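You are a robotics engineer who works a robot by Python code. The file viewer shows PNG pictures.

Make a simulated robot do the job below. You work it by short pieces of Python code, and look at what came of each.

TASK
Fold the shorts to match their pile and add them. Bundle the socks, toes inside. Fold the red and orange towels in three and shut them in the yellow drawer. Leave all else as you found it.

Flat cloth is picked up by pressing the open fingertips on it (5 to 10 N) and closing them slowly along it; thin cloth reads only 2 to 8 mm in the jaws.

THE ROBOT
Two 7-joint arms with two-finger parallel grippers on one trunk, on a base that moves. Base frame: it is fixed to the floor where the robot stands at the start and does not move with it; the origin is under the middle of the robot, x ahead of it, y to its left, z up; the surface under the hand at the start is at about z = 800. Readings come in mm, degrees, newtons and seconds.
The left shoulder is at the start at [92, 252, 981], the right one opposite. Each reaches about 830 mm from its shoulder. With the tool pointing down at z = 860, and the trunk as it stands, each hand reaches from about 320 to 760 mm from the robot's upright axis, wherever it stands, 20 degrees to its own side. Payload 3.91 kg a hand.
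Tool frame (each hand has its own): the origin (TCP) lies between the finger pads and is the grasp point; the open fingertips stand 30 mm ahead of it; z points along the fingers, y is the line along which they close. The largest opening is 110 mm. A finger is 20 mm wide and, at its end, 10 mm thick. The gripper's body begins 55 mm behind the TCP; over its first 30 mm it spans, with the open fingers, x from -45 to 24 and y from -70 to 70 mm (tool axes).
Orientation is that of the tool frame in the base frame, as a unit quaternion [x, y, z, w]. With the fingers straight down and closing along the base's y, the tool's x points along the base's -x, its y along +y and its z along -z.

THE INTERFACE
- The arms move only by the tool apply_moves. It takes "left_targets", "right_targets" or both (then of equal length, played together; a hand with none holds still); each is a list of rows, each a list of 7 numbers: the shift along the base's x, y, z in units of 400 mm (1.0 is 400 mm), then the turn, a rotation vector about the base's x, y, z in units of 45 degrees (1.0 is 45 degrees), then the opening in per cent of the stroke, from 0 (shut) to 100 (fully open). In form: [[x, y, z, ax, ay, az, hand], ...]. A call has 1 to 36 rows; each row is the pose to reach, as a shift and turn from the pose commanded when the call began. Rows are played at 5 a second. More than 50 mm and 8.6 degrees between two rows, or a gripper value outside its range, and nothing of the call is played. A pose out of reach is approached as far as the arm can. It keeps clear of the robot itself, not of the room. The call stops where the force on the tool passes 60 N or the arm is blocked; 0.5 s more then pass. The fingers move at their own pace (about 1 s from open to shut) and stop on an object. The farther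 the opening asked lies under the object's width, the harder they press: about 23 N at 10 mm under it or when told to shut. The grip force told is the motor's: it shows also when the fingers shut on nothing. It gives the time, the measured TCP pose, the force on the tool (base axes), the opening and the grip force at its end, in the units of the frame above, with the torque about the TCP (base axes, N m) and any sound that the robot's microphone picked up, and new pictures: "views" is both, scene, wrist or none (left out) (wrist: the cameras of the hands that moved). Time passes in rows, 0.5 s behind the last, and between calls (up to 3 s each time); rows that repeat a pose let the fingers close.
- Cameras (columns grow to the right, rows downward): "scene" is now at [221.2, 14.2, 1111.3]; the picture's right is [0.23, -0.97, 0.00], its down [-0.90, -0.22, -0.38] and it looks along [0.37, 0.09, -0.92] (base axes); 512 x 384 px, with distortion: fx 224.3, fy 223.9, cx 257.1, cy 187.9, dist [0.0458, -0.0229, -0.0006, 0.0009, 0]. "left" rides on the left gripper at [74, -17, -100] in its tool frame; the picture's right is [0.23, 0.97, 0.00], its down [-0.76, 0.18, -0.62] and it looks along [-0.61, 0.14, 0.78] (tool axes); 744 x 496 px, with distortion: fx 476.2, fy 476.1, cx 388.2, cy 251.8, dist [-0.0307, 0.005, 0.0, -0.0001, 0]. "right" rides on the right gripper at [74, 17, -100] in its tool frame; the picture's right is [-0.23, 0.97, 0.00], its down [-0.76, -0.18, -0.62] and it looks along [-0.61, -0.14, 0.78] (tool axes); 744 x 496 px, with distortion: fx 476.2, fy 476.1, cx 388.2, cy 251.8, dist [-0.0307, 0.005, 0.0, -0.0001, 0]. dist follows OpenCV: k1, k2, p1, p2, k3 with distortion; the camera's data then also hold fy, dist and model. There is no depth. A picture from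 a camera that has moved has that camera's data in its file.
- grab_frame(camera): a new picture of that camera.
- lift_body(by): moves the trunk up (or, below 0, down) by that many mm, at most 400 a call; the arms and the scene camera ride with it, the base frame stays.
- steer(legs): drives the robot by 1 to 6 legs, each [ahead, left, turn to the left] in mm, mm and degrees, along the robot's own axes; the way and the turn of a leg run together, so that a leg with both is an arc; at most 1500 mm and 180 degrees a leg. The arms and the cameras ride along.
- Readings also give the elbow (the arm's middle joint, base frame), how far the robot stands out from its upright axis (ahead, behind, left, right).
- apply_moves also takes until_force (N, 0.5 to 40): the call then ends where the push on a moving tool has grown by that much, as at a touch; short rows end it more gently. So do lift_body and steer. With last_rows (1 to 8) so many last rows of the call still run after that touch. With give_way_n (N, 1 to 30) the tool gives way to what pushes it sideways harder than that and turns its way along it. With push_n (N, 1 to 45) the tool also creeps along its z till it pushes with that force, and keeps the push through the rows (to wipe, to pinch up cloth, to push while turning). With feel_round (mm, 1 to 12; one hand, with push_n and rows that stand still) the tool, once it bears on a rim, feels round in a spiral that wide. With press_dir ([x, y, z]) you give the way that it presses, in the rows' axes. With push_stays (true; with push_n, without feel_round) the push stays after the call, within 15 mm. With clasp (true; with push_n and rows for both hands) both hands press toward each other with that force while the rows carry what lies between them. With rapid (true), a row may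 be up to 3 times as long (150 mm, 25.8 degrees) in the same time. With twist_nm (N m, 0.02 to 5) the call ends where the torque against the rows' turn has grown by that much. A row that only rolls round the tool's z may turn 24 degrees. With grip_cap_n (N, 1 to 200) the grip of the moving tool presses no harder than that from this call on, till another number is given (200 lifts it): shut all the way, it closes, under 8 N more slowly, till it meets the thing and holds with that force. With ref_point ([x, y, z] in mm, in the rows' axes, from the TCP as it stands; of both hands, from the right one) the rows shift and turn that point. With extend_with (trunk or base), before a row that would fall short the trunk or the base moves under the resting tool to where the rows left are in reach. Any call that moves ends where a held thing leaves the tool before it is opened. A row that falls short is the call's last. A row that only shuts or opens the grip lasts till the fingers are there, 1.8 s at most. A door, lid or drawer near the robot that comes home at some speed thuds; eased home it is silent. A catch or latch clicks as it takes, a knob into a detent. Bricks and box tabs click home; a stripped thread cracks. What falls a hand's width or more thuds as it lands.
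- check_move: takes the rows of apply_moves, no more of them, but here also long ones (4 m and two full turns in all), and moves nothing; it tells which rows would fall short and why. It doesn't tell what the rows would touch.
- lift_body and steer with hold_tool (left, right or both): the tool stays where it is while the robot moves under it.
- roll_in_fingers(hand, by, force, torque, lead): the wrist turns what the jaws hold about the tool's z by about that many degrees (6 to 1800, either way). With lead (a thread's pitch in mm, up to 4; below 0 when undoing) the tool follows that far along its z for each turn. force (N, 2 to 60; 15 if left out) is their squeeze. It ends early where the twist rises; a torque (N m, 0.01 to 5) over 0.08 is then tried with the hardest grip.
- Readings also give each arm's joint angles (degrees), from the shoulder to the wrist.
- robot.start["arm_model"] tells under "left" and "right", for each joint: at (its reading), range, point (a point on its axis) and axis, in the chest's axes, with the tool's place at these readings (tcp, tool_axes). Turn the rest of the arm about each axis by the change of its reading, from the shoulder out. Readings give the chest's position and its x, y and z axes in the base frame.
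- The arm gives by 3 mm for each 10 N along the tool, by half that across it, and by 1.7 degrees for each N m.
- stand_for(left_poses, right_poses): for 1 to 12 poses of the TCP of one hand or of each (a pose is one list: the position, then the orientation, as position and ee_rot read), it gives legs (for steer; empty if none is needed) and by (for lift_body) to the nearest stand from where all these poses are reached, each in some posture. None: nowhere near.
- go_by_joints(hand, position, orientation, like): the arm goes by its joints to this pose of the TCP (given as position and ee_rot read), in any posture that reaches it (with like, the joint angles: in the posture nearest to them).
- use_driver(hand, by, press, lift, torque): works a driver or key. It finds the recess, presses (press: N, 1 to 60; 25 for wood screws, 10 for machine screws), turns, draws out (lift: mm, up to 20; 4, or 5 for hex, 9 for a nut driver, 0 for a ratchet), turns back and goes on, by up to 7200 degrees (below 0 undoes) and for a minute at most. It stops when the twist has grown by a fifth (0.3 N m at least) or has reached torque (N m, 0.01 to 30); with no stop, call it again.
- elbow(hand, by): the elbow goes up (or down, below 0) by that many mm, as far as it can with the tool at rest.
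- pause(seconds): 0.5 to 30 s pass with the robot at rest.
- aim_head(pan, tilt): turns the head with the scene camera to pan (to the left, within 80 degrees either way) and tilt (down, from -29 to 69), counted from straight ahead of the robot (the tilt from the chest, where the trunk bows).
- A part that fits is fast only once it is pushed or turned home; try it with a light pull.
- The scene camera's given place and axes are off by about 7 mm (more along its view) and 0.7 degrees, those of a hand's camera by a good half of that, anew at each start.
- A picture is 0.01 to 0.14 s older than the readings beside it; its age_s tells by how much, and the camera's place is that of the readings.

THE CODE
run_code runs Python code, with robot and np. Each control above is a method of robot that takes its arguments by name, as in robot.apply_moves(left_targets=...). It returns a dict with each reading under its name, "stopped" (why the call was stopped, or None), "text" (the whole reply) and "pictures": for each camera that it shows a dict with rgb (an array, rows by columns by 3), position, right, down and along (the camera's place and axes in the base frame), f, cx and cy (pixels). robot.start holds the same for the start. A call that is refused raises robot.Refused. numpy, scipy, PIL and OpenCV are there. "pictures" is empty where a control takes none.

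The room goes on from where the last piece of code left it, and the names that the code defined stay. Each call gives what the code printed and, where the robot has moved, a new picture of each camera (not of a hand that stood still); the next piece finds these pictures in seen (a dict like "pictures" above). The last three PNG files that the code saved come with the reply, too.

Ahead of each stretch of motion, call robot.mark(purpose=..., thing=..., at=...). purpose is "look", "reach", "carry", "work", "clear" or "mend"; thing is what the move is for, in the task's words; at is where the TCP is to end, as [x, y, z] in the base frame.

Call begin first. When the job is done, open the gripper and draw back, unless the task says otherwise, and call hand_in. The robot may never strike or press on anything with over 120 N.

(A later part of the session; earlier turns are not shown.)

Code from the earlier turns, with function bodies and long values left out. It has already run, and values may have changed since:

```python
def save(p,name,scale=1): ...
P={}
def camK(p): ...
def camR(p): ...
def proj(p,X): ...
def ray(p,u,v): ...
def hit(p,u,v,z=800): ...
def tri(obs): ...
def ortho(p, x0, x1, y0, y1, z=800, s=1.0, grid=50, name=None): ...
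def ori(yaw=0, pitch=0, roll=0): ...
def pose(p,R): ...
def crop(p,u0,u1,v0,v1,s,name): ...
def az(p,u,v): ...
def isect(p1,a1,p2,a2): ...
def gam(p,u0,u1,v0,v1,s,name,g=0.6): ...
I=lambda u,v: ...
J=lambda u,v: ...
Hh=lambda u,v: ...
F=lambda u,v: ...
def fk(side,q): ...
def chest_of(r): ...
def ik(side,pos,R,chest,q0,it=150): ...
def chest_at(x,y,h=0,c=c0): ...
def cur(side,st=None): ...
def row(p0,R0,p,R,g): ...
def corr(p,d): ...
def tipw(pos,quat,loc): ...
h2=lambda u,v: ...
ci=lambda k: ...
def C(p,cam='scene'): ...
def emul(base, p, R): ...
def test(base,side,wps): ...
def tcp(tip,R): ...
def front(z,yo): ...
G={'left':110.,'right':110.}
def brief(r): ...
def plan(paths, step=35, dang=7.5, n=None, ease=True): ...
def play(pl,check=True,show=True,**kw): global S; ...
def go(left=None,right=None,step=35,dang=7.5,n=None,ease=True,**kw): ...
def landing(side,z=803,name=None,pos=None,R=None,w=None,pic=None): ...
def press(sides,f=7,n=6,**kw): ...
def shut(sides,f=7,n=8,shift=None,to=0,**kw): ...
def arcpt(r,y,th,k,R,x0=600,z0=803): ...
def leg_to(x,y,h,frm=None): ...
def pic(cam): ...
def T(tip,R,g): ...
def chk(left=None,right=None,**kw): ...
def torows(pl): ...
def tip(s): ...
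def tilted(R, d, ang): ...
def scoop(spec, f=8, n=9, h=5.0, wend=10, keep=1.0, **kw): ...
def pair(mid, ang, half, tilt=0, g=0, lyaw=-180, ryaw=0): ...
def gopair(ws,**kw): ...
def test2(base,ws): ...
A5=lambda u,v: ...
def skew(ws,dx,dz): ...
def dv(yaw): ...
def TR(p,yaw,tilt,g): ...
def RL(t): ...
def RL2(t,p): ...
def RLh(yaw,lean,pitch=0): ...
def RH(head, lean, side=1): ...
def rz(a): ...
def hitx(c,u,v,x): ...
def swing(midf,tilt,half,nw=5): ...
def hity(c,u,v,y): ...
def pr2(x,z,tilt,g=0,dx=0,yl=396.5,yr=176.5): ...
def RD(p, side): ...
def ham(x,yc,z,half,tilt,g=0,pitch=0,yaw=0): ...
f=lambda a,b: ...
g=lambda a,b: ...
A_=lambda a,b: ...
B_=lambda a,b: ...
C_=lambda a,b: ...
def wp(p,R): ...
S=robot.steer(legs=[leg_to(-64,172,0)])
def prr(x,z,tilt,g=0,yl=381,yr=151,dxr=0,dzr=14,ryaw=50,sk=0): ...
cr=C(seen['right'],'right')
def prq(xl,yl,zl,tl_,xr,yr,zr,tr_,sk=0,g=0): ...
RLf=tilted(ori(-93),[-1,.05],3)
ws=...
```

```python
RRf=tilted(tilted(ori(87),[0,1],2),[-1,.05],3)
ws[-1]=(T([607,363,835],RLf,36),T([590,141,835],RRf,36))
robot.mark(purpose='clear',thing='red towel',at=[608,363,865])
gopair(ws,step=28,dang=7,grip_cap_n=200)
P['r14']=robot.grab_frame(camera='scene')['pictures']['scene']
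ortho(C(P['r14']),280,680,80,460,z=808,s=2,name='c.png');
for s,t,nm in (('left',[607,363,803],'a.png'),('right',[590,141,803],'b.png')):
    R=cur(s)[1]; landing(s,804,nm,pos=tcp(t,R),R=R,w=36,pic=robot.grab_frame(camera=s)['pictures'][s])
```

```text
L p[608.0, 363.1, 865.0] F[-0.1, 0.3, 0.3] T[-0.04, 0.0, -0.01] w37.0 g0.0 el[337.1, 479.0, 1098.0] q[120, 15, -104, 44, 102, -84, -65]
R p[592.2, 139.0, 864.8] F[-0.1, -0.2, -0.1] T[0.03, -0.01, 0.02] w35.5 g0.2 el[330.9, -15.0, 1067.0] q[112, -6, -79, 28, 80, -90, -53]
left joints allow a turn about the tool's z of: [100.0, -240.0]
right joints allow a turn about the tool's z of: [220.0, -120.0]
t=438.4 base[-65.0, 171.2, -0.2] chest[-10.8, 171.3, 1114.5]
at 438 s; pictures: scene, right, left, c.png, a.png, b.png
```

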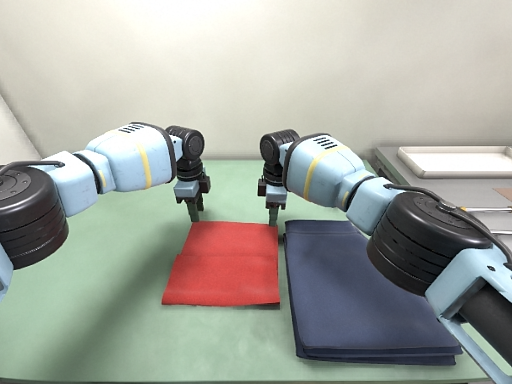

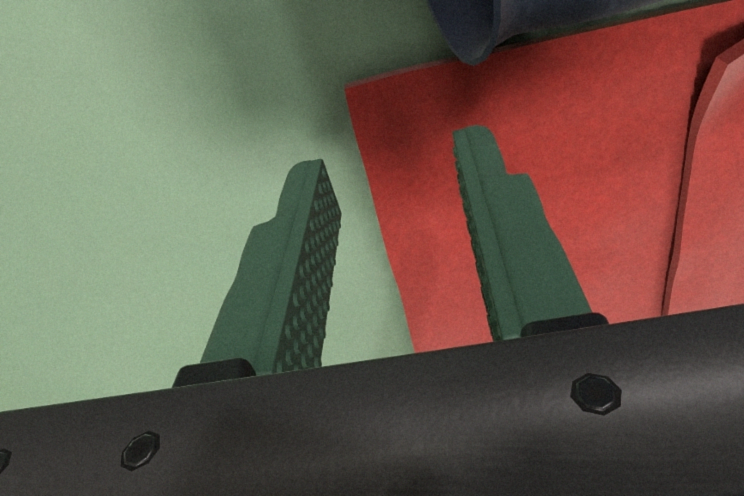

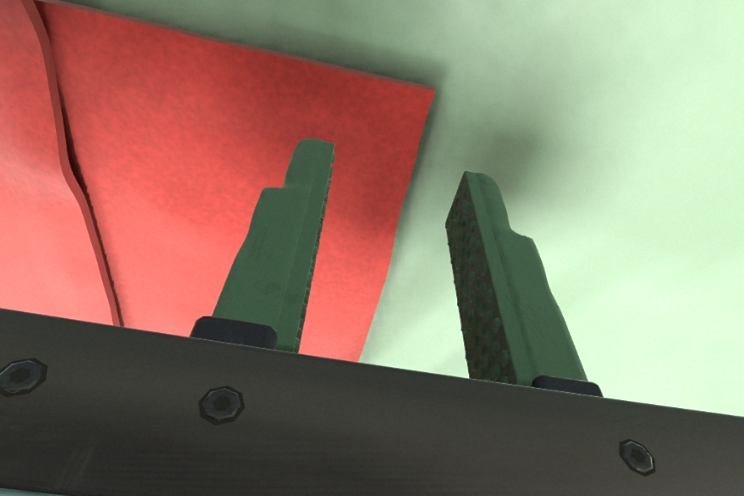

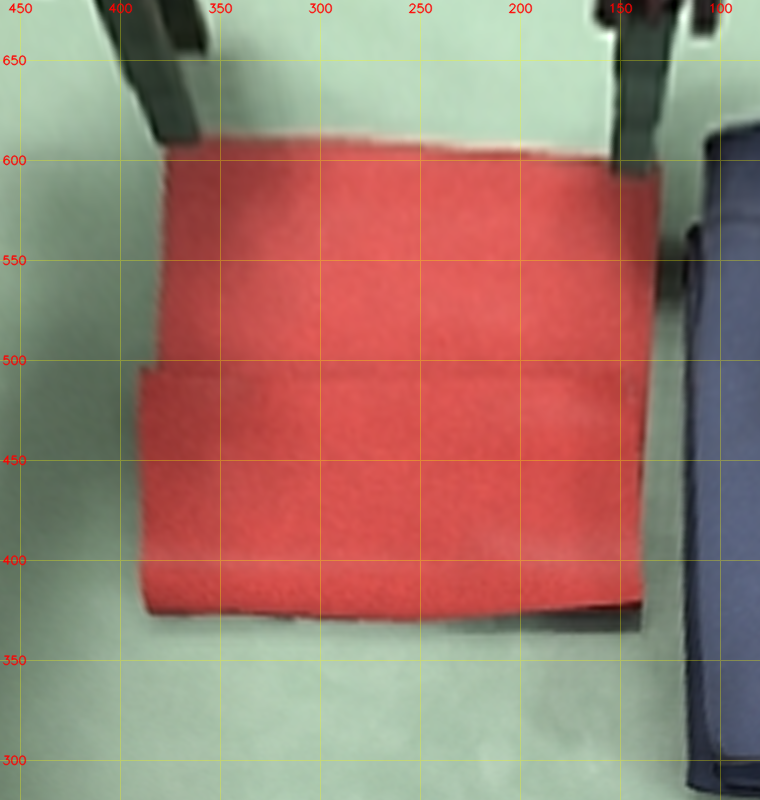

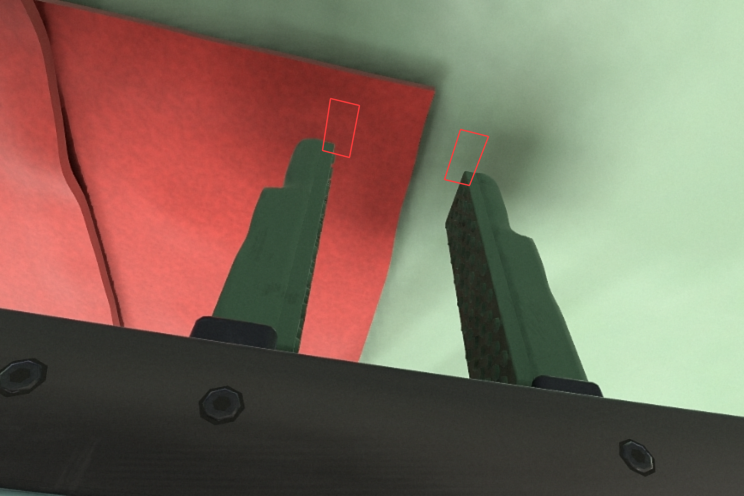

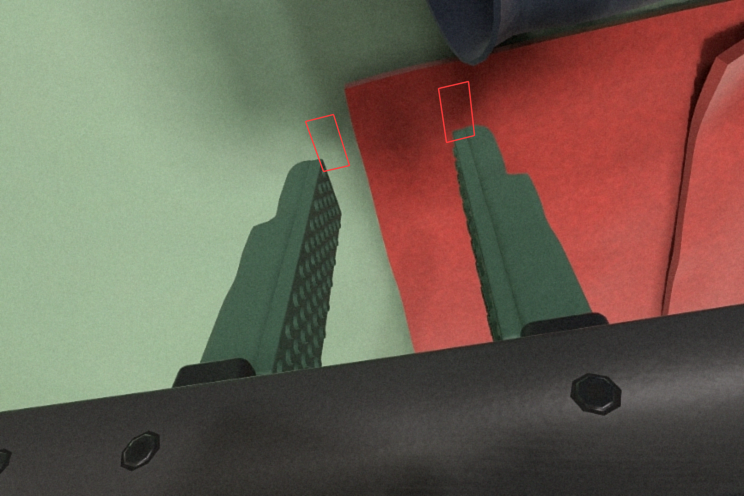

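```python
cl=C(seen['left'],'left');cr=C(seen['right'],'right')
print('L corner',hit(cl,435,91,805).round(1),'flap',hit(cl,40,20,809).round(1),hit(cl,85,220,809).round(1))
print('R corner',hit(cr,345,90,805).round(1),'flap',hit(cr,728,64,811).round(1),hit(cr,680,250,809).round(1))
robot.mark(purpose='reach',thing='red towel',at=[605,364,833])
go(left=[T([604,365,810],RLf,36)],right=[T([591,141,810],RRf,36)],step=25,show=False)
press(['left','right'],f=7,n=5); print(tip('left'),tip('right'))
u_=[-1,.05]
scoop({'left':u_,'right':u_},f=7,h=2.5,wend=7,n=7)
print(tip('left'),tip('right'))
```

```text
L corner [613.8 383.8 805. ] flap [487.1 384.4 809. ] [484.3 306.3 809. ]
R corner [600.9 123.1 805. ] flap [479.4 148.2 811. ] [484.3 230.3 809. ]
L p[605.4, 365.2, 832.5] F[0.2, 0.0, 6.1] T[0.04, 0.12, -0.02] w37.0 g0.1 el[335.9, 481.0, 1079.8] q[116, 15, -103, 44, 100, -81, -65]
R p[591.5, 140.9, 831.6] F[1.5, -0.3, 7.4] T[-0.01, 0.11, 0.03] w35.3 g0.1 el[325.1, 1.0, 1052.9] q[109, -9, -79, 22, 78, -87, -56]
left joints allow a turn about the tool's z of: [100.0, -240.0]
right joints allow a turn about the tool's z of: [230.0, -110.0]
t=440.6 base[-65.0, 171.2, -0.2] chest[-11.5, 171.0, 1114.6]
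[603.9 365.2 802.5] [589.9 142.  801.7]
L p[594.1, 364.6, 832.8] F[-0.6, -0.8, 6.8] T[0.0, -0.01, -0.01] w6.1 g2.4 el[337.7, 469.2, 1076.0] q[116, 13, -103, 39, 101, -86, -68]
R p[579.2, 141.0, 831.8] F[1.3, 1.1, 4.9] T[0.03, 0.05, 0.03] w6.5 g3.8 el[320.1, 21.9, 1057.8] q[110, -13, -78, 14, 80, -90, -60]
right hand out of reach, approached as far as the arm can: row 6 (row 6: the arm is stretched; short by 0.0 mm and 0.0 degrees)
left joints allow a turn about the tool's z of: [100.0, -240.0]
right joints allow a turn about the tool's z of: [0.0, 0.0]
t=442.7 base[-65.0, 171.2, -0.2] chest[-11.5, 170.8, 1114.4]
[589.8 364.9 803.1] [575.2 142.3 802.1]
at 443 s; pictures: scene, right, left
```

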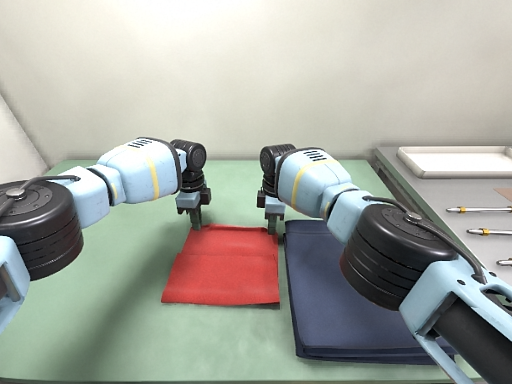

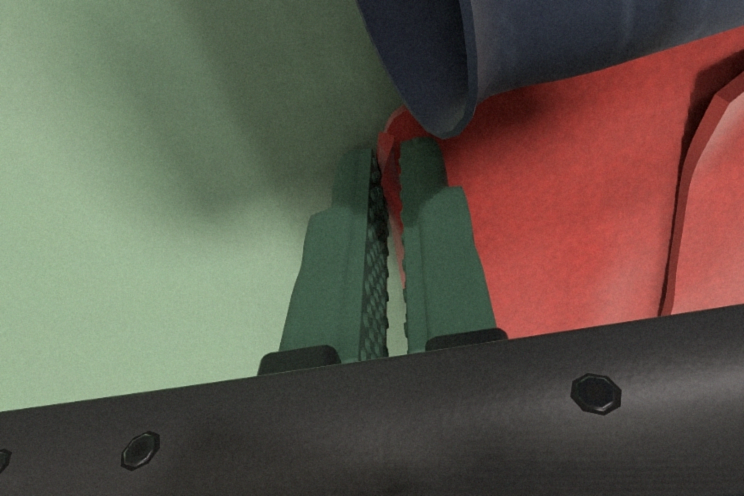

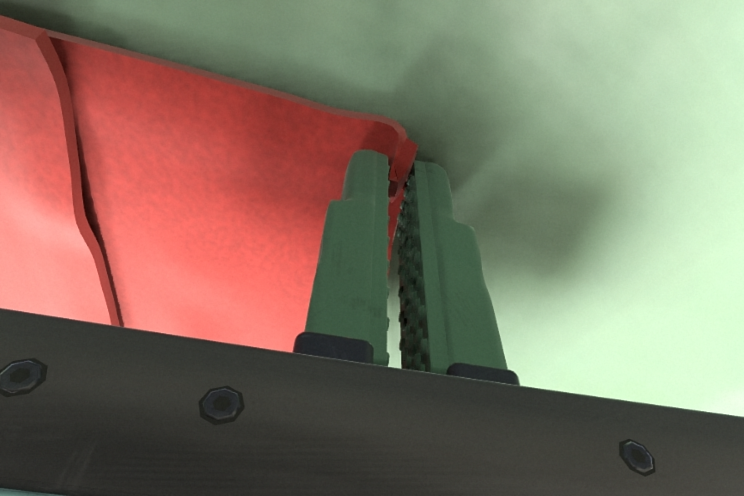

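```python
pl={s:[(cur(s)[0]+np.array([-1.,0,0])*k,cur(s)[1],0) for k in (1,1.5,2)] for s in ('left','right')}
play(pl,check=False,grip_cap_n=22)
def pq(xl,yl,xr,yr,z,tilt,sk=0,g=0):
    return (T([xl,yl,z],tilted(tilted(ori(-92),[0,1],sk),[-1,.03],tilt),g),T([xr,yr,z],tilted(tilted(ori(88),[0,1],2+sk*.6),[-1,.03],tilt),g))
ws=[pq(587,365,572,143,815,6),pq(575,366,562,144,848,6),pq(545,367,535,146,882,4,2),pq(493,369,488,148,898,-4,6),pq(446,372,446,150,880,-16,10),pq(420,373,423,151,852,-27,12),pq(408,374,412,152,831,-34,12)]
print(chk(left=[w[0] for w in ws],right=[w[1] for w in ws],step=22,dang=6))
if min(S['left_grasp_force'],S['right_grasp_force'])>12:
    robot.mark(purpose='work',thing='red towel',at=[float(v) for v in ws[-1][0][0]])
    gopair(ws,step=22,dang=6)
    P['r15']=robot.grab_frame(camera='scene')['pictures']['scene']
    ortho(C(P['r15']),280,680,80,460,z=812,s=2,name='c.png');
```

```text
L p[592.4, 364.8, 832.8] F[0.9, -0.1, 6.5] T[0.03, 0.03, 0.0] w5.9 g2.8 el[336.9, 473.1, 1076.9] q[116, 14, -103, 41, 101, -86, -67]
R p[578.3, 141.5, 832.0] F[1.2, 0.9, 5.3] T[-0.01, 0.03, 0.02] w6.5 g4.2 el[322.0, 15.1, 1056.1] q[110, -12, -78, 17, 80, -90, -59]
left joints allow a turn about the tool's z of: [100.0, -240.0]
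right joints allow a turn about the tool's z of: [50.0, -110.0]
t=448.4 base[-65.0, 171.2, -0.2] chest[-11.2, 170.9, 1114.2]
every row is in reach
at 448 s; pictures: scene
```

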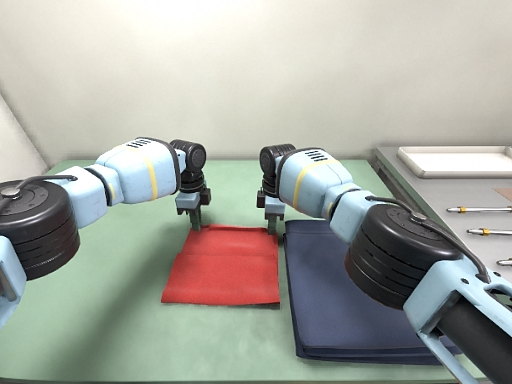

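```python
print(S['text']); print(G); print(torows(pl))
gam(robot.grab_frame(camera='left')['pictures']['left'],320,480,90,290,4,'a.png',0.7); gam(robot.grab_frame(camera='right')['pictures']['right'],310,470,80,280,4,'b.png',0.55)
```

```text
time_s: 448.4
left_position: [592.4, 364.8, 832.8]
left_ee_rot: [0.723, 0.687, -0.049, -0.052]
left_ft_force: [0.9, -0.1, 6.5]
left_wrist_torque: [0.03, 0.03, 0.0]
left_grip_width: 5.9
left_grasp_force: 2.8
left_joint angles: [115.9, 13.9, -102.6, 40.9, 101.2, -86.1, -66.6]
left_elbow: [336.9, 473.1, 1076.9]
right_position: [578.3, 141.5, 832.0]
right_ee_rot: [-0.685, 0.725, 0.061, -0.034]
right_ft_force: [1.2, 0.9, 5.3]
right_wrist_torque: [-0.01, 0.03, 0.02]
right_grip_width: 6.5
right_grasp_force: 4.2
right_joint angles: [109.6, -11.9, -77.9, 16.8, 79.5, -90.5, -58.8]
right_elbow: [322.0, 15.1, 1056.1]
left joints allow a turn about the tool's z of: [100.0, -240.0]
right joints allow a turn about the tool's z of: [50.0, -110.0]
trunk travel left (down, up): [-369.0, 145.0]
robot x, y, heading: [-65.0, 171.2, -0.2]
stands out: [740.0, 300.0, 370.0, 320.0]
chest position: [-11.2, 170.9, 1114.2]
chest axes: [[0.8711, -0.004, -0.4911], [0.0048, 1.0, 0.0003], [0.4911, -0.0026, 0.8711]]
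head pan, tilt: [0.1, 38.0]
stops so far: 1
{'left': 0, 'right': 0}
{'left_targets': [[0.0017500000000001137, -0.0004999999999999716, 0.0, 0.0015840810786371907, 0.0017572603605460846, -0.00371571429860402, 0.0], [0.0005000000000001136, -0.0004999999999999716, 0.0, 0.0015840810786371907, 0.0017572603605460846, -0.00371571429860402, 0.0], [-0.0007499999999998863, -0.0004999999999999716, 0.0, 0.0015840810786371907, 0.0017572603605460846, -0.00371571429860402, 0.0]], 'right_targets': [[-0.00024999999999977265, -0.00125, -0.0005000000000001136, 0.0035914166113006464, -0.00010188415918582337, -0.00024197487806635698, 0.0], [-0.0014999999999997726, -0.00125, -0.0005000000000001136, 0.0035914166113006464, -0.00010188415918582337, -0.00024197487806635698, 0.0], [-0.0027499999999997726, -0.00125, -0.0005000000000001136, 0.0035914166113006464, -0.00010188415918582337, -0.00024197487806635698, 0.0]]}
at 448 s; pictures: a.png, b.png
```

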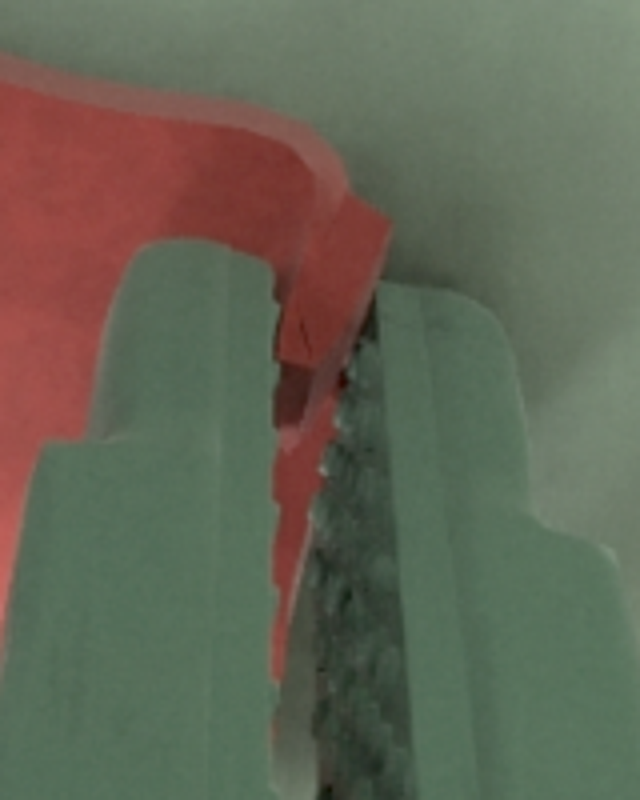

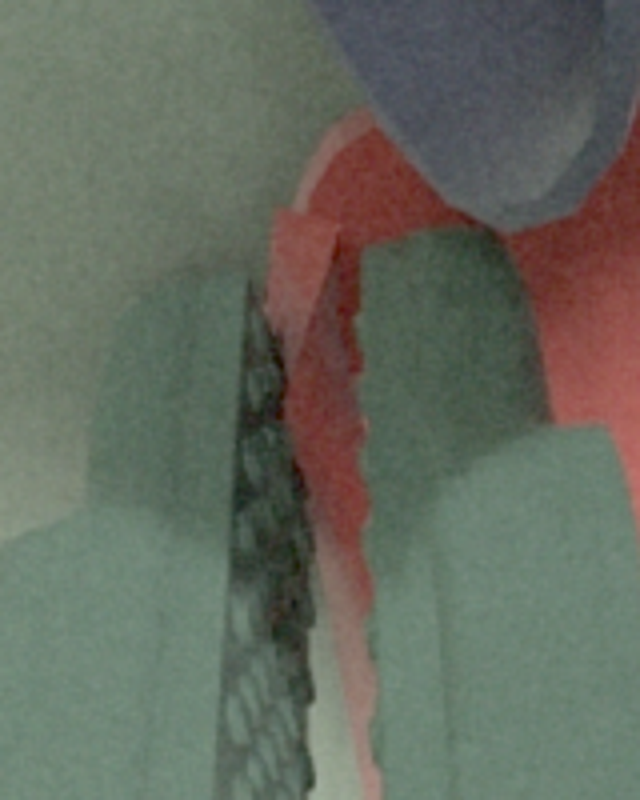

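```python
robot.mark(purpose='work',thing='red towel',at=[float(v) for v in ws[-1][0][0]])
gopair(ws[:2],step=16,dang=6,grip_cap_n=20)
if min(S['left_grip_width'],S['right_grip_width'])>2.2 and not S['stopped']:
    gopair(ws[2:],step=22,dang=6)
    P['r15']=robot.grab_frame(camera='scene')['pictures']['scene']
    ortho(C(P['r15']),280,680,80,460,z=812,s=2,name='c.png');
```

```text
L p[576.9, 366.0, 874.1] F[-0.2, -1.0, 0.4] T[-0.01, -0.02, -0.01] w4.0 g19.1 el[329.9, 513.0, 1104.0] q[120, 21, -101, 56, 100, -87, -58]
R p[565.6, 142.0, 874.1] F[0.2, 0.5, -0.3] T[0.08, 0.03, 0.01] w4.2 g22.7 el[335.1, -43.0, 1060.0] q[110, -2, -76, 40, 79, -96, -47]
left joints allow a turn about the tool's z of: [110.0, -230.0]
right joints allow a turn about the tool's z of: [220.0, -120.0]
t=449.9 base[-65.0, 171.2, -0.2] chest[-10.5, 171.2, 1114.1]
L p[392.1, 368.8, 855.8] F[-0.4, -2.2, 0.0] T[0.03, -0.03, -0.02] w2.9 g16.3 el[278.0, 619.0, 1124.9] q[127, 41, -118, 134, 45, -86, 13]
R p[395.6, 147.8, 855.6] F[0.0, 1.4, -0.4] T[0.08, 0.02, 0.06] w3.8 g22.8 el[304.9, -188.0, 1003.0] q[101, 24, -89, 122, 37, -89, 6]
left joints allow a turn about the tool's z of: [200.0, -210.0]
right joints allow a turn about the tool's z of: [230.0, -240.0]
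t=453.0 base[-65.0, 171.2, -0.2] chest[-10.7, 171.2, 1114.5]
at 453 s; pictures: scene, right, left, c.png
```

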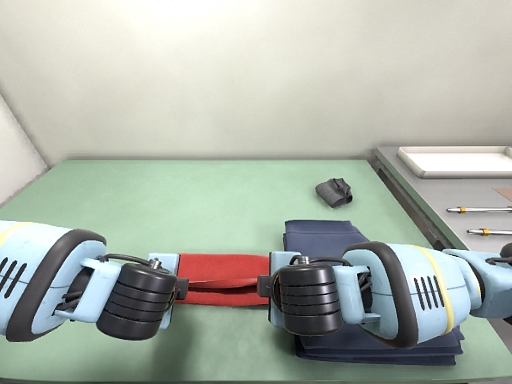

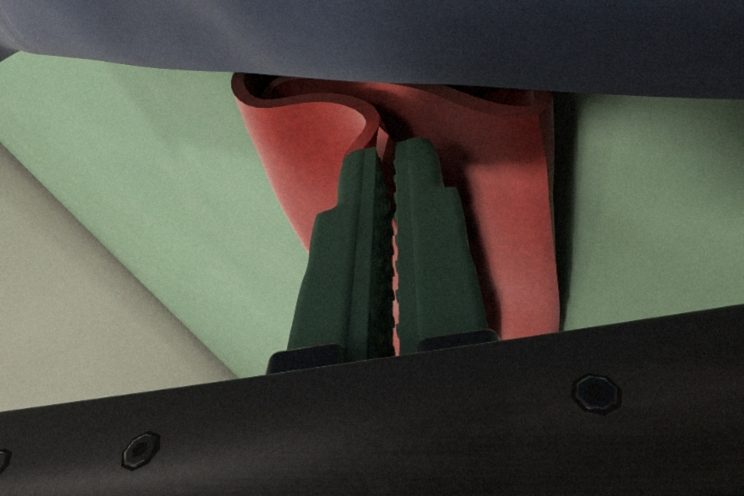

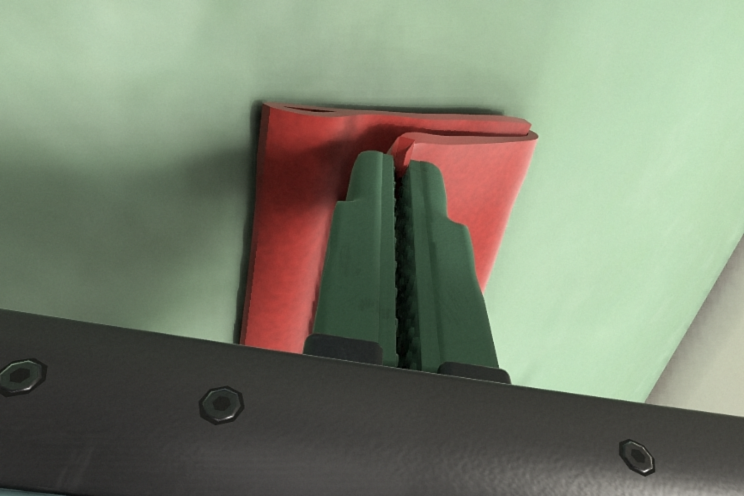

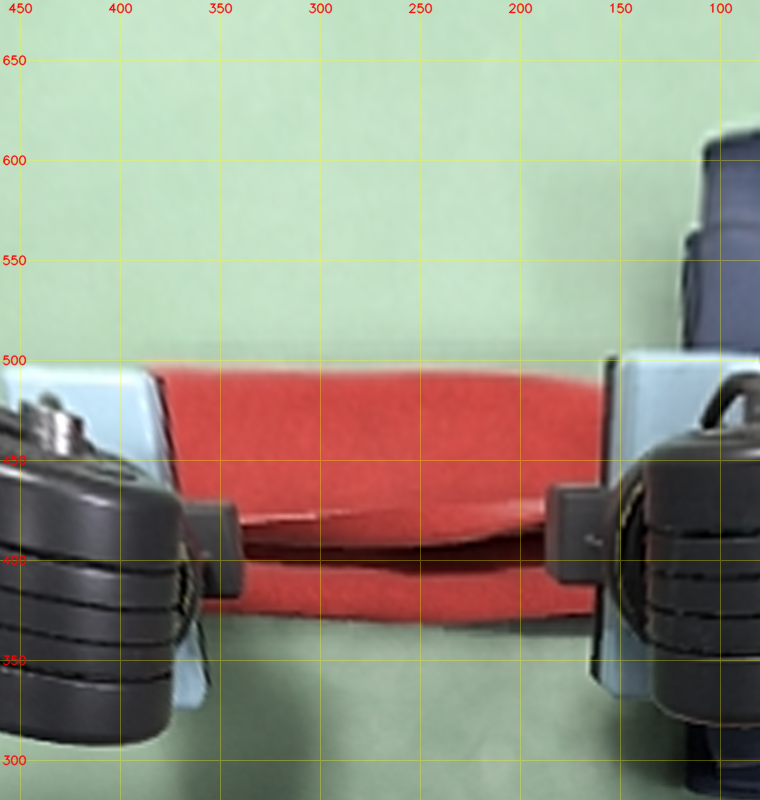

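```python
ws=[pq(399,375,403,151,832,-32,12),pq(394,375,398,151,833,-30,12,15),pq(377,375,381,151,834,-21,12,17),pq(361,375,364,151,838,-12,12,17),pq(364,375,366,151,865,-6,10,24),pq(400,378,400,150,905,0,6,34)]
print(chk(left=[w[0] for w in ws],right=[w[1] for w in ws],step=22,dang=6))
robot.mark(purpose='clear',thing='red towel',at=[float(v) for v in ws[-1][0][0]])
gopair(ws,step=22,dang=6,grip_cap_n=200)
P['r16']=robot.grab_frame(camera='scene')['pictures']['scene']
ortho(C(P['r16']),280,680,80,460,z=812,s=2,name='c.png');
```

```text
every row is in reach
L p[400.2, 374.9, 934.2] F[-0.1, 0.0, 0.2] T[-0.02, 0.01, -0.02] w32.3 g0.2 el[264.0, 629.0, 1163.9] q[134, 43, -105, 114, 96, -87, -23]
R p[399.7, 147.3, 935.3] F[0.0, -0.2, -0.4] T[0.03, 0.0, 0.01] w34.9 g0.1 el[325.0, -159.1, 1045.0] q[107, 18, -72, 103, 82, -100, -7]
left joints allow a turn about the tool's z of: [150.0, -190.0]
right joints allow a turn about the tool's z of: [180.0, -160.0]
t=455.6 base[-65.0, 171.2, -0.2] chest[-10.7, 171.3, 1114.6]
at 456 s; pictures: scene, right, left, c.png
```

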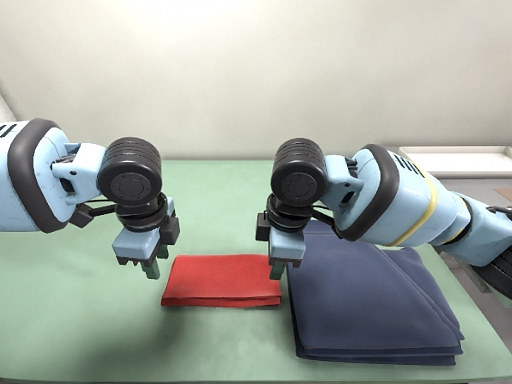

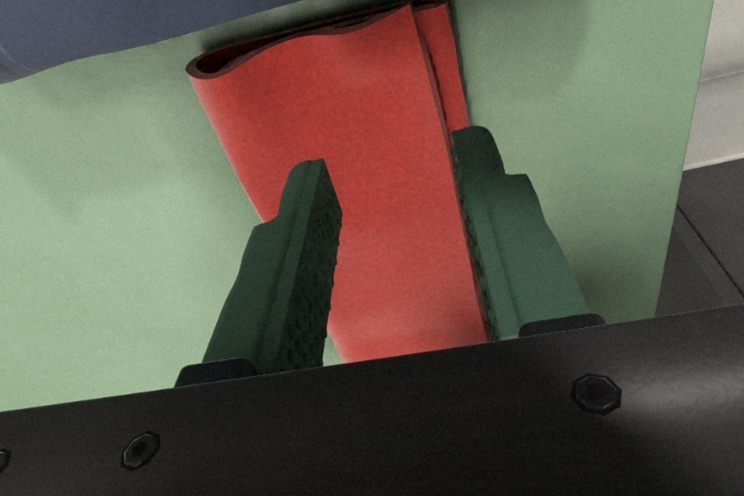

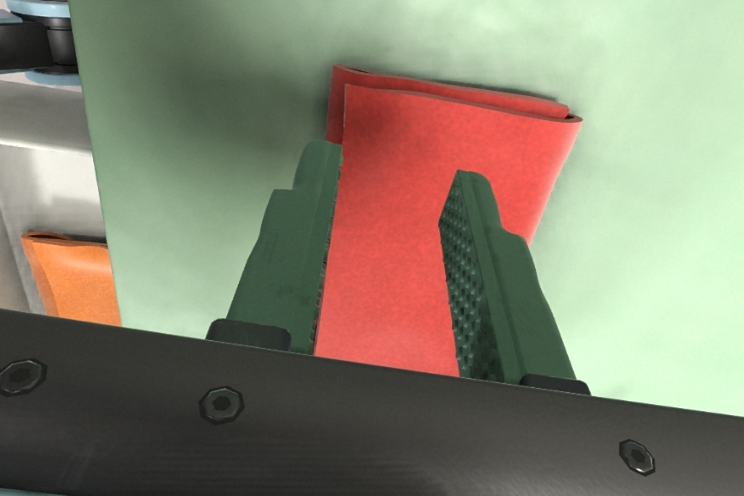

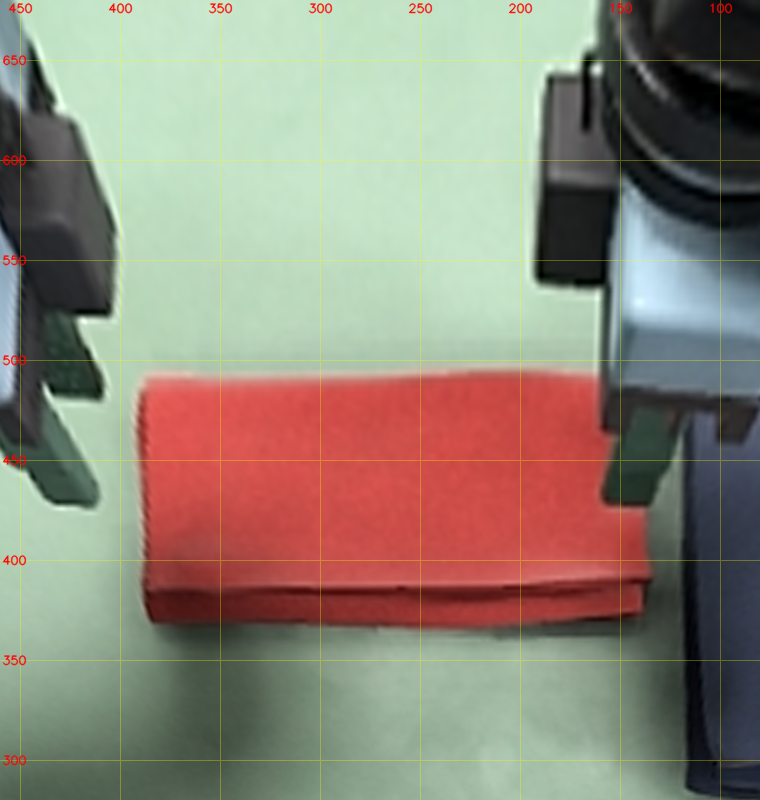

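```python
RLh_=tilted(ori(0,-9),[0,-1],9); RRh_=tilted(ori(0,0),[0,1],9)
Lw=[T([415,376,885],tilted(ori(-45,-5),[0,-1],2),40),T([430,374,850],RLh_,44)]
Rw=[T([412,158,900],tilted(ori(45),[0,1],6),40),T([428,168,885],RRh_,42)]
print(chk(left=Lw,right=Rw,step=30,dang=8))
robot.mark(purpose='reach',thing='red towel',at=[434,378,835])
go(left=Lw,right=Rw,step=30,dang=8.2)
landing('left',806,'a.png',pos=tcp([430,374,805],RLh_),R=RLh_,w=44,pic=robot.grab_frame(camera='left')['pictures']['left']);
```

```text
every row is in reach
L p[434.6, 378.7, 879.0] F[0.0, -0.1, 0.3] T[0.01, 0.01, 0.0] w44.3 g0.1 el[265.8, 634.1, 1133.1] q[128, 44, -108, 100, 107, -75, 50]
R p[427.9, 163.5, 914.1] F[0.3, -0.3, -0.3] T[0.05, 0.04, 0.02] w40.9 g0.1 el[322.2, -142.0, 1017.9] q[102, 15, -69, 96, 77, -99, 76]
left joints allow a turn about the tool's z of: [220.0, -130.0]
right joints allow a turn about the tool's z of: [100.0, -250.0]
t=458.9 base[-65.0, 171.2, -0.2] chest[-10.7, 171.4, 1114.0]
at 459 s; pictures: scene, right, left, a.png
```

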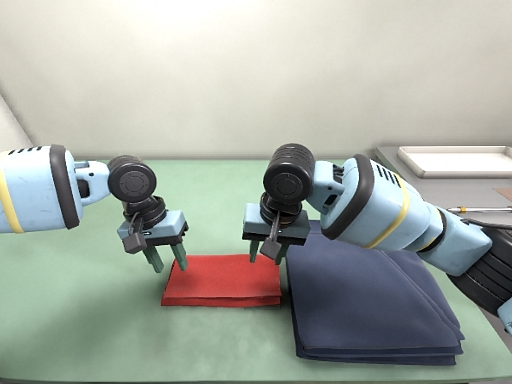

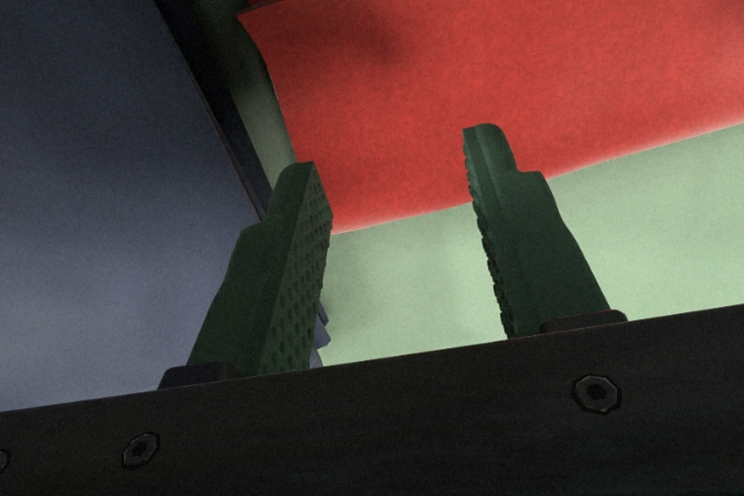

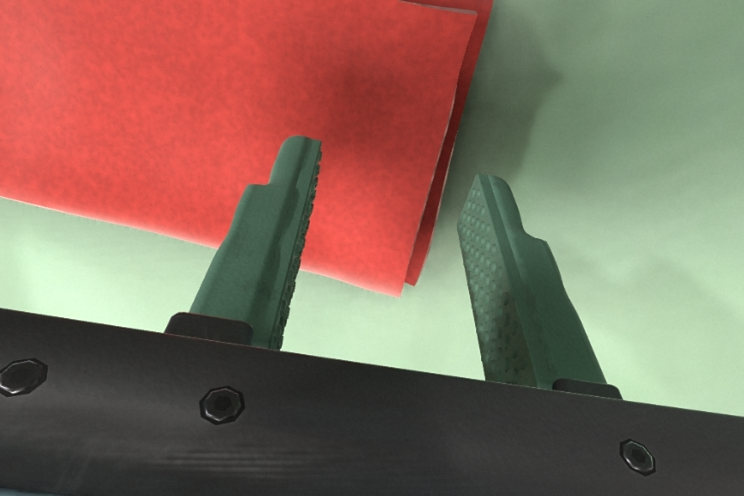

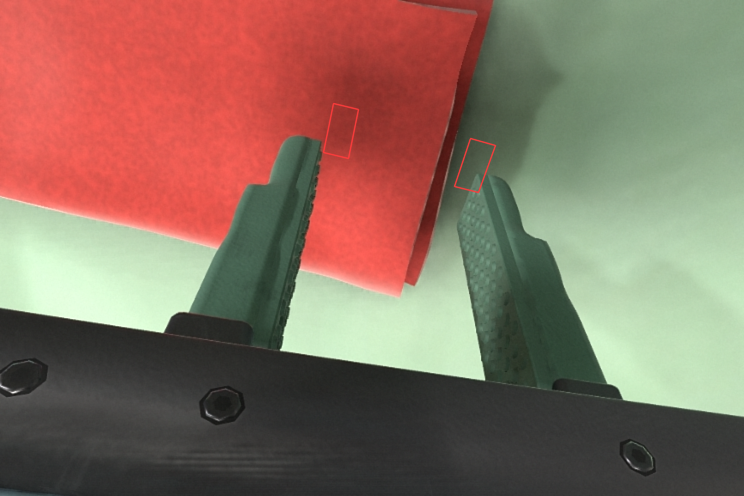

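```python
robot.mark(purpose='reach',thing='red towel',at=[435,379,835])
go(left=[T([430,375,814],RLh_,44)],step=25,show=False)
press(['left'],f=8,n=5); print(tip('left'))
scoop({'left':[0,-1]},f=8,h=7.5,wend=14)
print(tip('left'))
if S['left_grip_width']>8:
    robot.mark(purpose='carry',thing='red towel',at=[435,390,838])
    t=tip('left'); go(left=[T(t+[0,2,5],cur('left')[1],0),T(t+[0,21,5],cur('left')[1],0)],step=10)
    landing('right',806,'b.png',pos=tcp([430,172,805],RRh_),R=RRh_,w=42,pic=robot.grab_frame(camera='right')['pictures']['right']);
```

```text
L p[433.1, 378.3, 835.9] F[0.5, 0.5, 6.8] T[0.12, -0.02, 0.02] w44.3 g0.1 el[268.9, 631.9, 1110.9] q[123, 44, -109, 99, 103, -71, 50]
R p[427.6, 163.5, 914.1] F[0.2, -0.3, -0.2] T[0.04, 0.03, 0.02] w40.9 g0.0 el[322.2, -142.0, 1017.9] q[102, 15, -69, 96, 77, -99, 75]
left joints allow a turn about the tool's z of: [220.0, -120.0]
t=461.1 base[-65.0, 171.2, -0.2] chest[-11.0, 171.3, 1114.1]
[428.6 373.6 806.6]
L p[432.8, 367.7, 834.5] F[-1.1, 0.7, 8.8] T[0.03, 0.03, -0.02] w7.8 g19.9 el[256.8, 645.9, 1094.2] q[119, 47, -105, 99, 108, -66, 44]
R p[427.4, 163.4, 914.3] F[0.0, -0.1, -0.2] T[0.01, 0.0, 0.02] w40.9 g0.0 el[322.2, -142.0, 1017.9] q[102, 15, -69, 96, 77, -99, 75]
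left joints allow a turn about the tool's z of: [210.0, -140.0]
t=463.7 base[-65.0, 171.2, -0.2] chest[-11.5, 171.0, 1114.3]
[428.3 357.9 806.5]
at 464 s; pictures: scene, left
```

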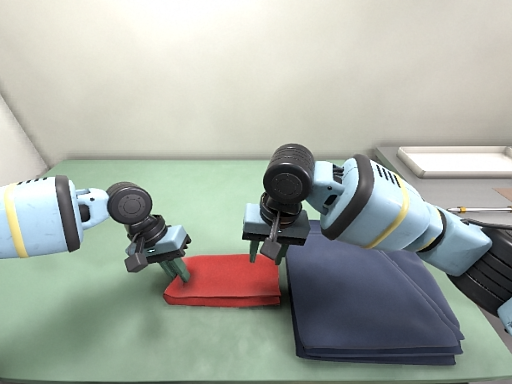

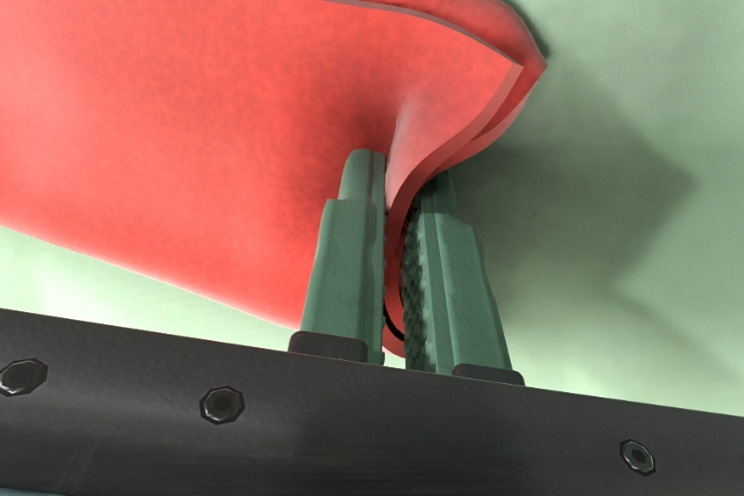

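```python
gam(seen['left'],340,580,20,380,3,'a.png',0.8); gam(seen['scene'],140,220,235,320,10,'b.png',0.7)
```

```text
at 464 s; pictures: a.png, b.png
```

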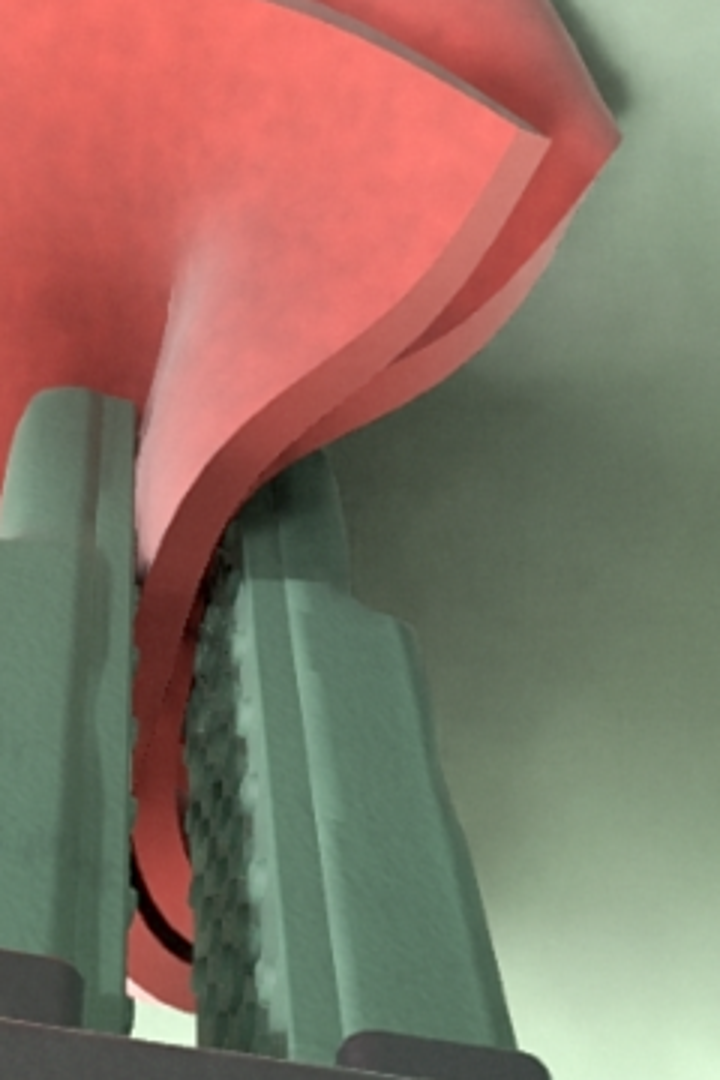

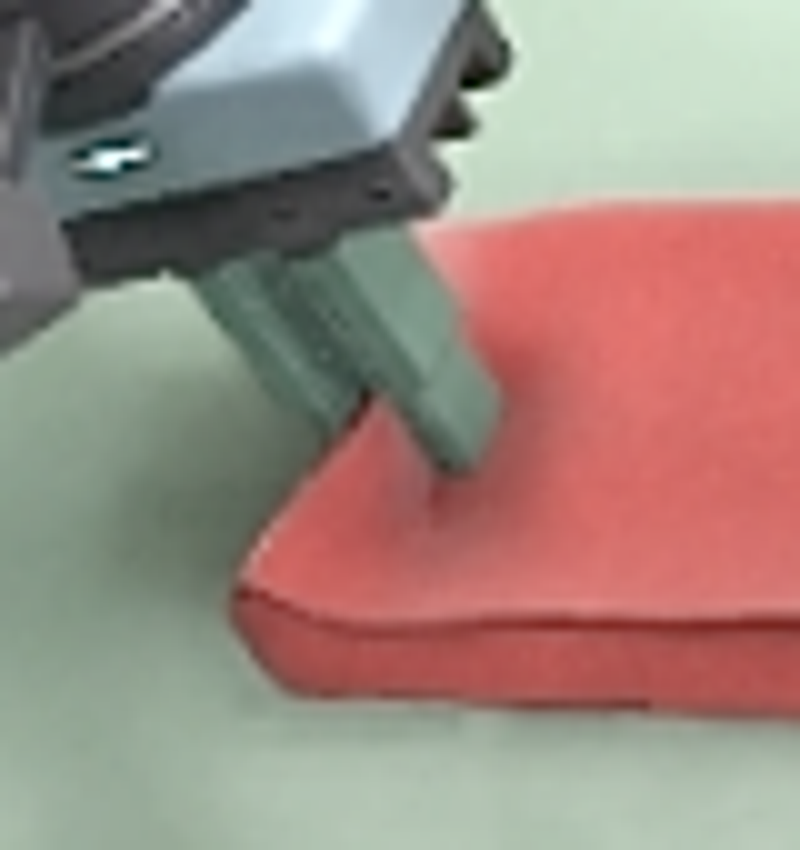

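```python
robot.mark(purpose='carry',thing='red towel',at=[433,388,839])
t=tip('left'); R=cur('left')[1]; R2=tilted(R,[0,1],4)
go(left=[T(t+[0,2,5],R,0),T(t+[0,21,5],R2,0)],step=10)
landing('right',806,'b.png',pos=tcp([430,172,805],RRh_),R=RRh_,w=42,pic=robot.grab_frame(camera='right')['pictures']['right']);
```

```text
L p[432.6, 386.5, 837.5] F[0.2, -1.4, 3.2] T[0.0, 0.03, -0.03] w7.3 g19.6 el[254.0, 649.1, 1099.9] q[120, 48, -106, 99, 106, -69, 45]
R p[427.7, 163.4, 914.3] F[0.0, -0.1, -0.3] T[0.02, 0.0, 0.02] w40.9 g0.1 el[322.2, -142.0, 1017.9] q[102, 15, -69, 96, 77, -99, 75]
left joints allow a turn about the tool's z of: [210.0, -130.0]
t=464.8 base[-65.0, 171.2, -0.2] chest[-11.1, 171.0, 1114.2]
at 465 s; pictures: scene, left, b.png
```

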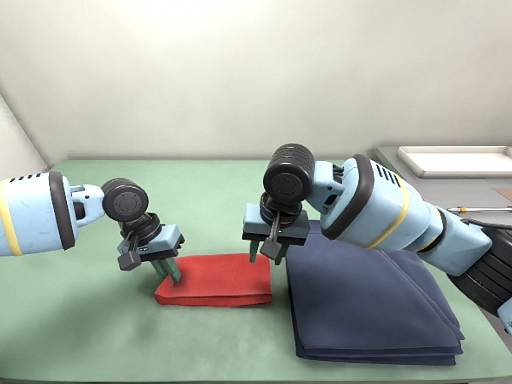

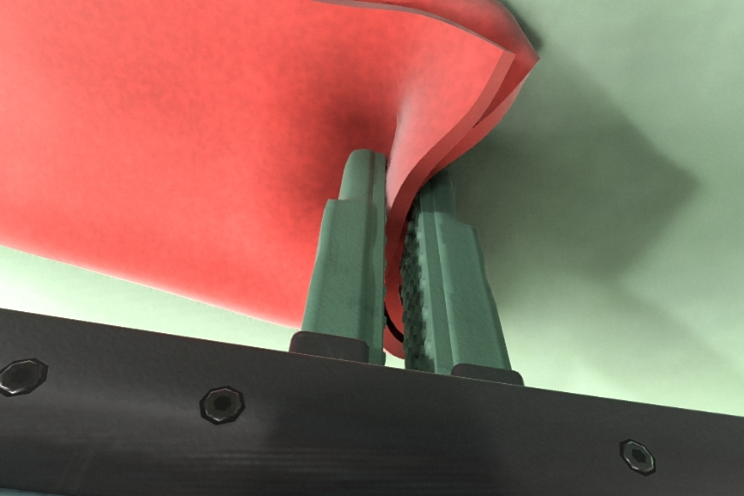

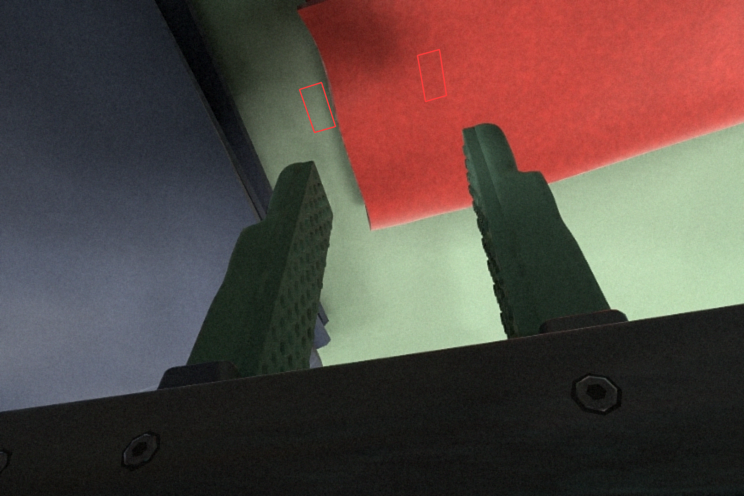

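```python
robot.mark(purpose='reach',thing='red towel',at=[430,165,835])
go(right=[T([430,170,850],RRh_,44),T([430,170,813],RRh_,44)],step=28,show=False)
press(['right'],f=8,n=5); print(tip('right'))
scoop({'right':[0,1]},f=8,h=7.5,wend=14)
tl,tr=tip('left'),tip('right'); print(tl,tr)
```

```text
L p[432.5, 386.7, 837.4] F[0.4, -1.0, 3.2] T[0.03, -0.01, -0.02] w7.3 g19.4 el[253.9, 648.0, 1101.0] q[120, 48, -106, 99, 106, -69, 45]
R p[430.4, 167.1, 833.9] F[-0.7, -1.6, 6.1] T[0.08, -0.01, 0.01] w43.9 g0.0 el[308.9, -144.0, 980.0] q[96, 16, -74, 93, 70, -91, 72]
right joints allow a turn about the tool's z of: [110.0, -240.0]
t=467.3 base[-65.0, 171.2, -0.2] chest[-11.4, 171.0, 1115.0]
[430.3 171.9 804.3]
L p[432.4, 386.7, 837.5] F[0.5, -1.0, 3.3] T[0.01, -0.01, -0.01] w7.3 g18.9 el[255.0, 648.0, 1101.0] q[120, 48, -106, 99, 106, -69, 45]
R p[429.7, 177.2, 833.9] F[-0.4, -1.1, 9.3] T[0.12, 0.03, 0.04] w9.0 g23.1 el[297.0, -160.0, 961.8] q[91, 18, -70, 95, 71, -84, 70]
right joints allow a turn about the tool's z of: [120.0, -240.0]
t=469.8 base[-65.0, 171.2, -0.2] chest[-11.7, 171.0, 1115.0]
[427.8 379.  808.9] [429.8 187.2 805.6]
at 470 s; pictures: scene, right
```

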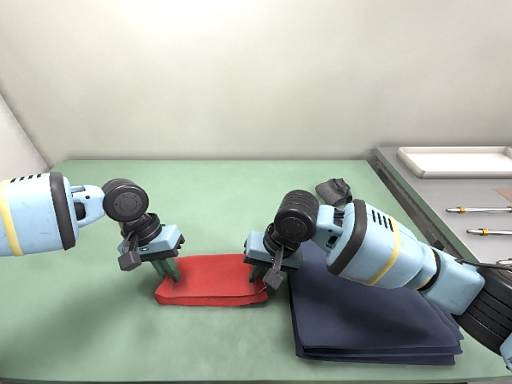

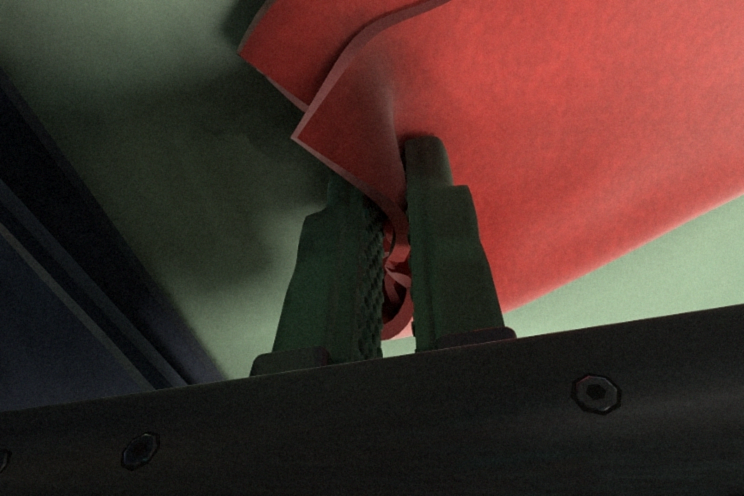

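```python
def ham2(x,yc,z,half,tilt,g=0,pl_=0):
    return (T([x,yc+half,z],tilted(ori(0,pl_),[0,-1],tilt),g),T([x,yc-half,z],tilted(ori(0,0),[0,1],tilt),g))
robot.mark(purpose='carry',thing='red towel',at=[172,160,715])
gopair([ham2(429,283,828,96,19,0,-9),ham2(431,275,875,96.5,24,0,-8),ham2(435,255,930,97,27,0,-5)],step=20,dang=5)
gam(robot.grab_frame(camera='scene')['pictures']['scene'],120,320,170,310,5,'a.png',0.7)
```

```text
L p[437.8, 366.1, 956.0] F[-0.3, -1.2, 0.4] T[0.16, -0.04, 0.01] w7.1 g18.5 el[234.1, 668.0, 1131.9] q[126, 52, -96, 102, 116, -72, 44]
R p[434.8, 144.3, 952.9] F[0.2, 0.3, -0.9] T[0.02, 0.04, 0.03] w7.8 g23.1 el[302.0, -193.1, 1003.0] q[97, 24, -58, 101, 83, -89, 70]
left joints allow a turn about the tool's z of: [220.0, -150.0]
right joints allow a turn about the tool's z of: [100.0, -240.0]
t=471.9 base[-65.0, 171.2, -0.2] chest[-11.5, 171.3, 1117.8]
at 472 s; pictures: scene, right, left, a.png
```

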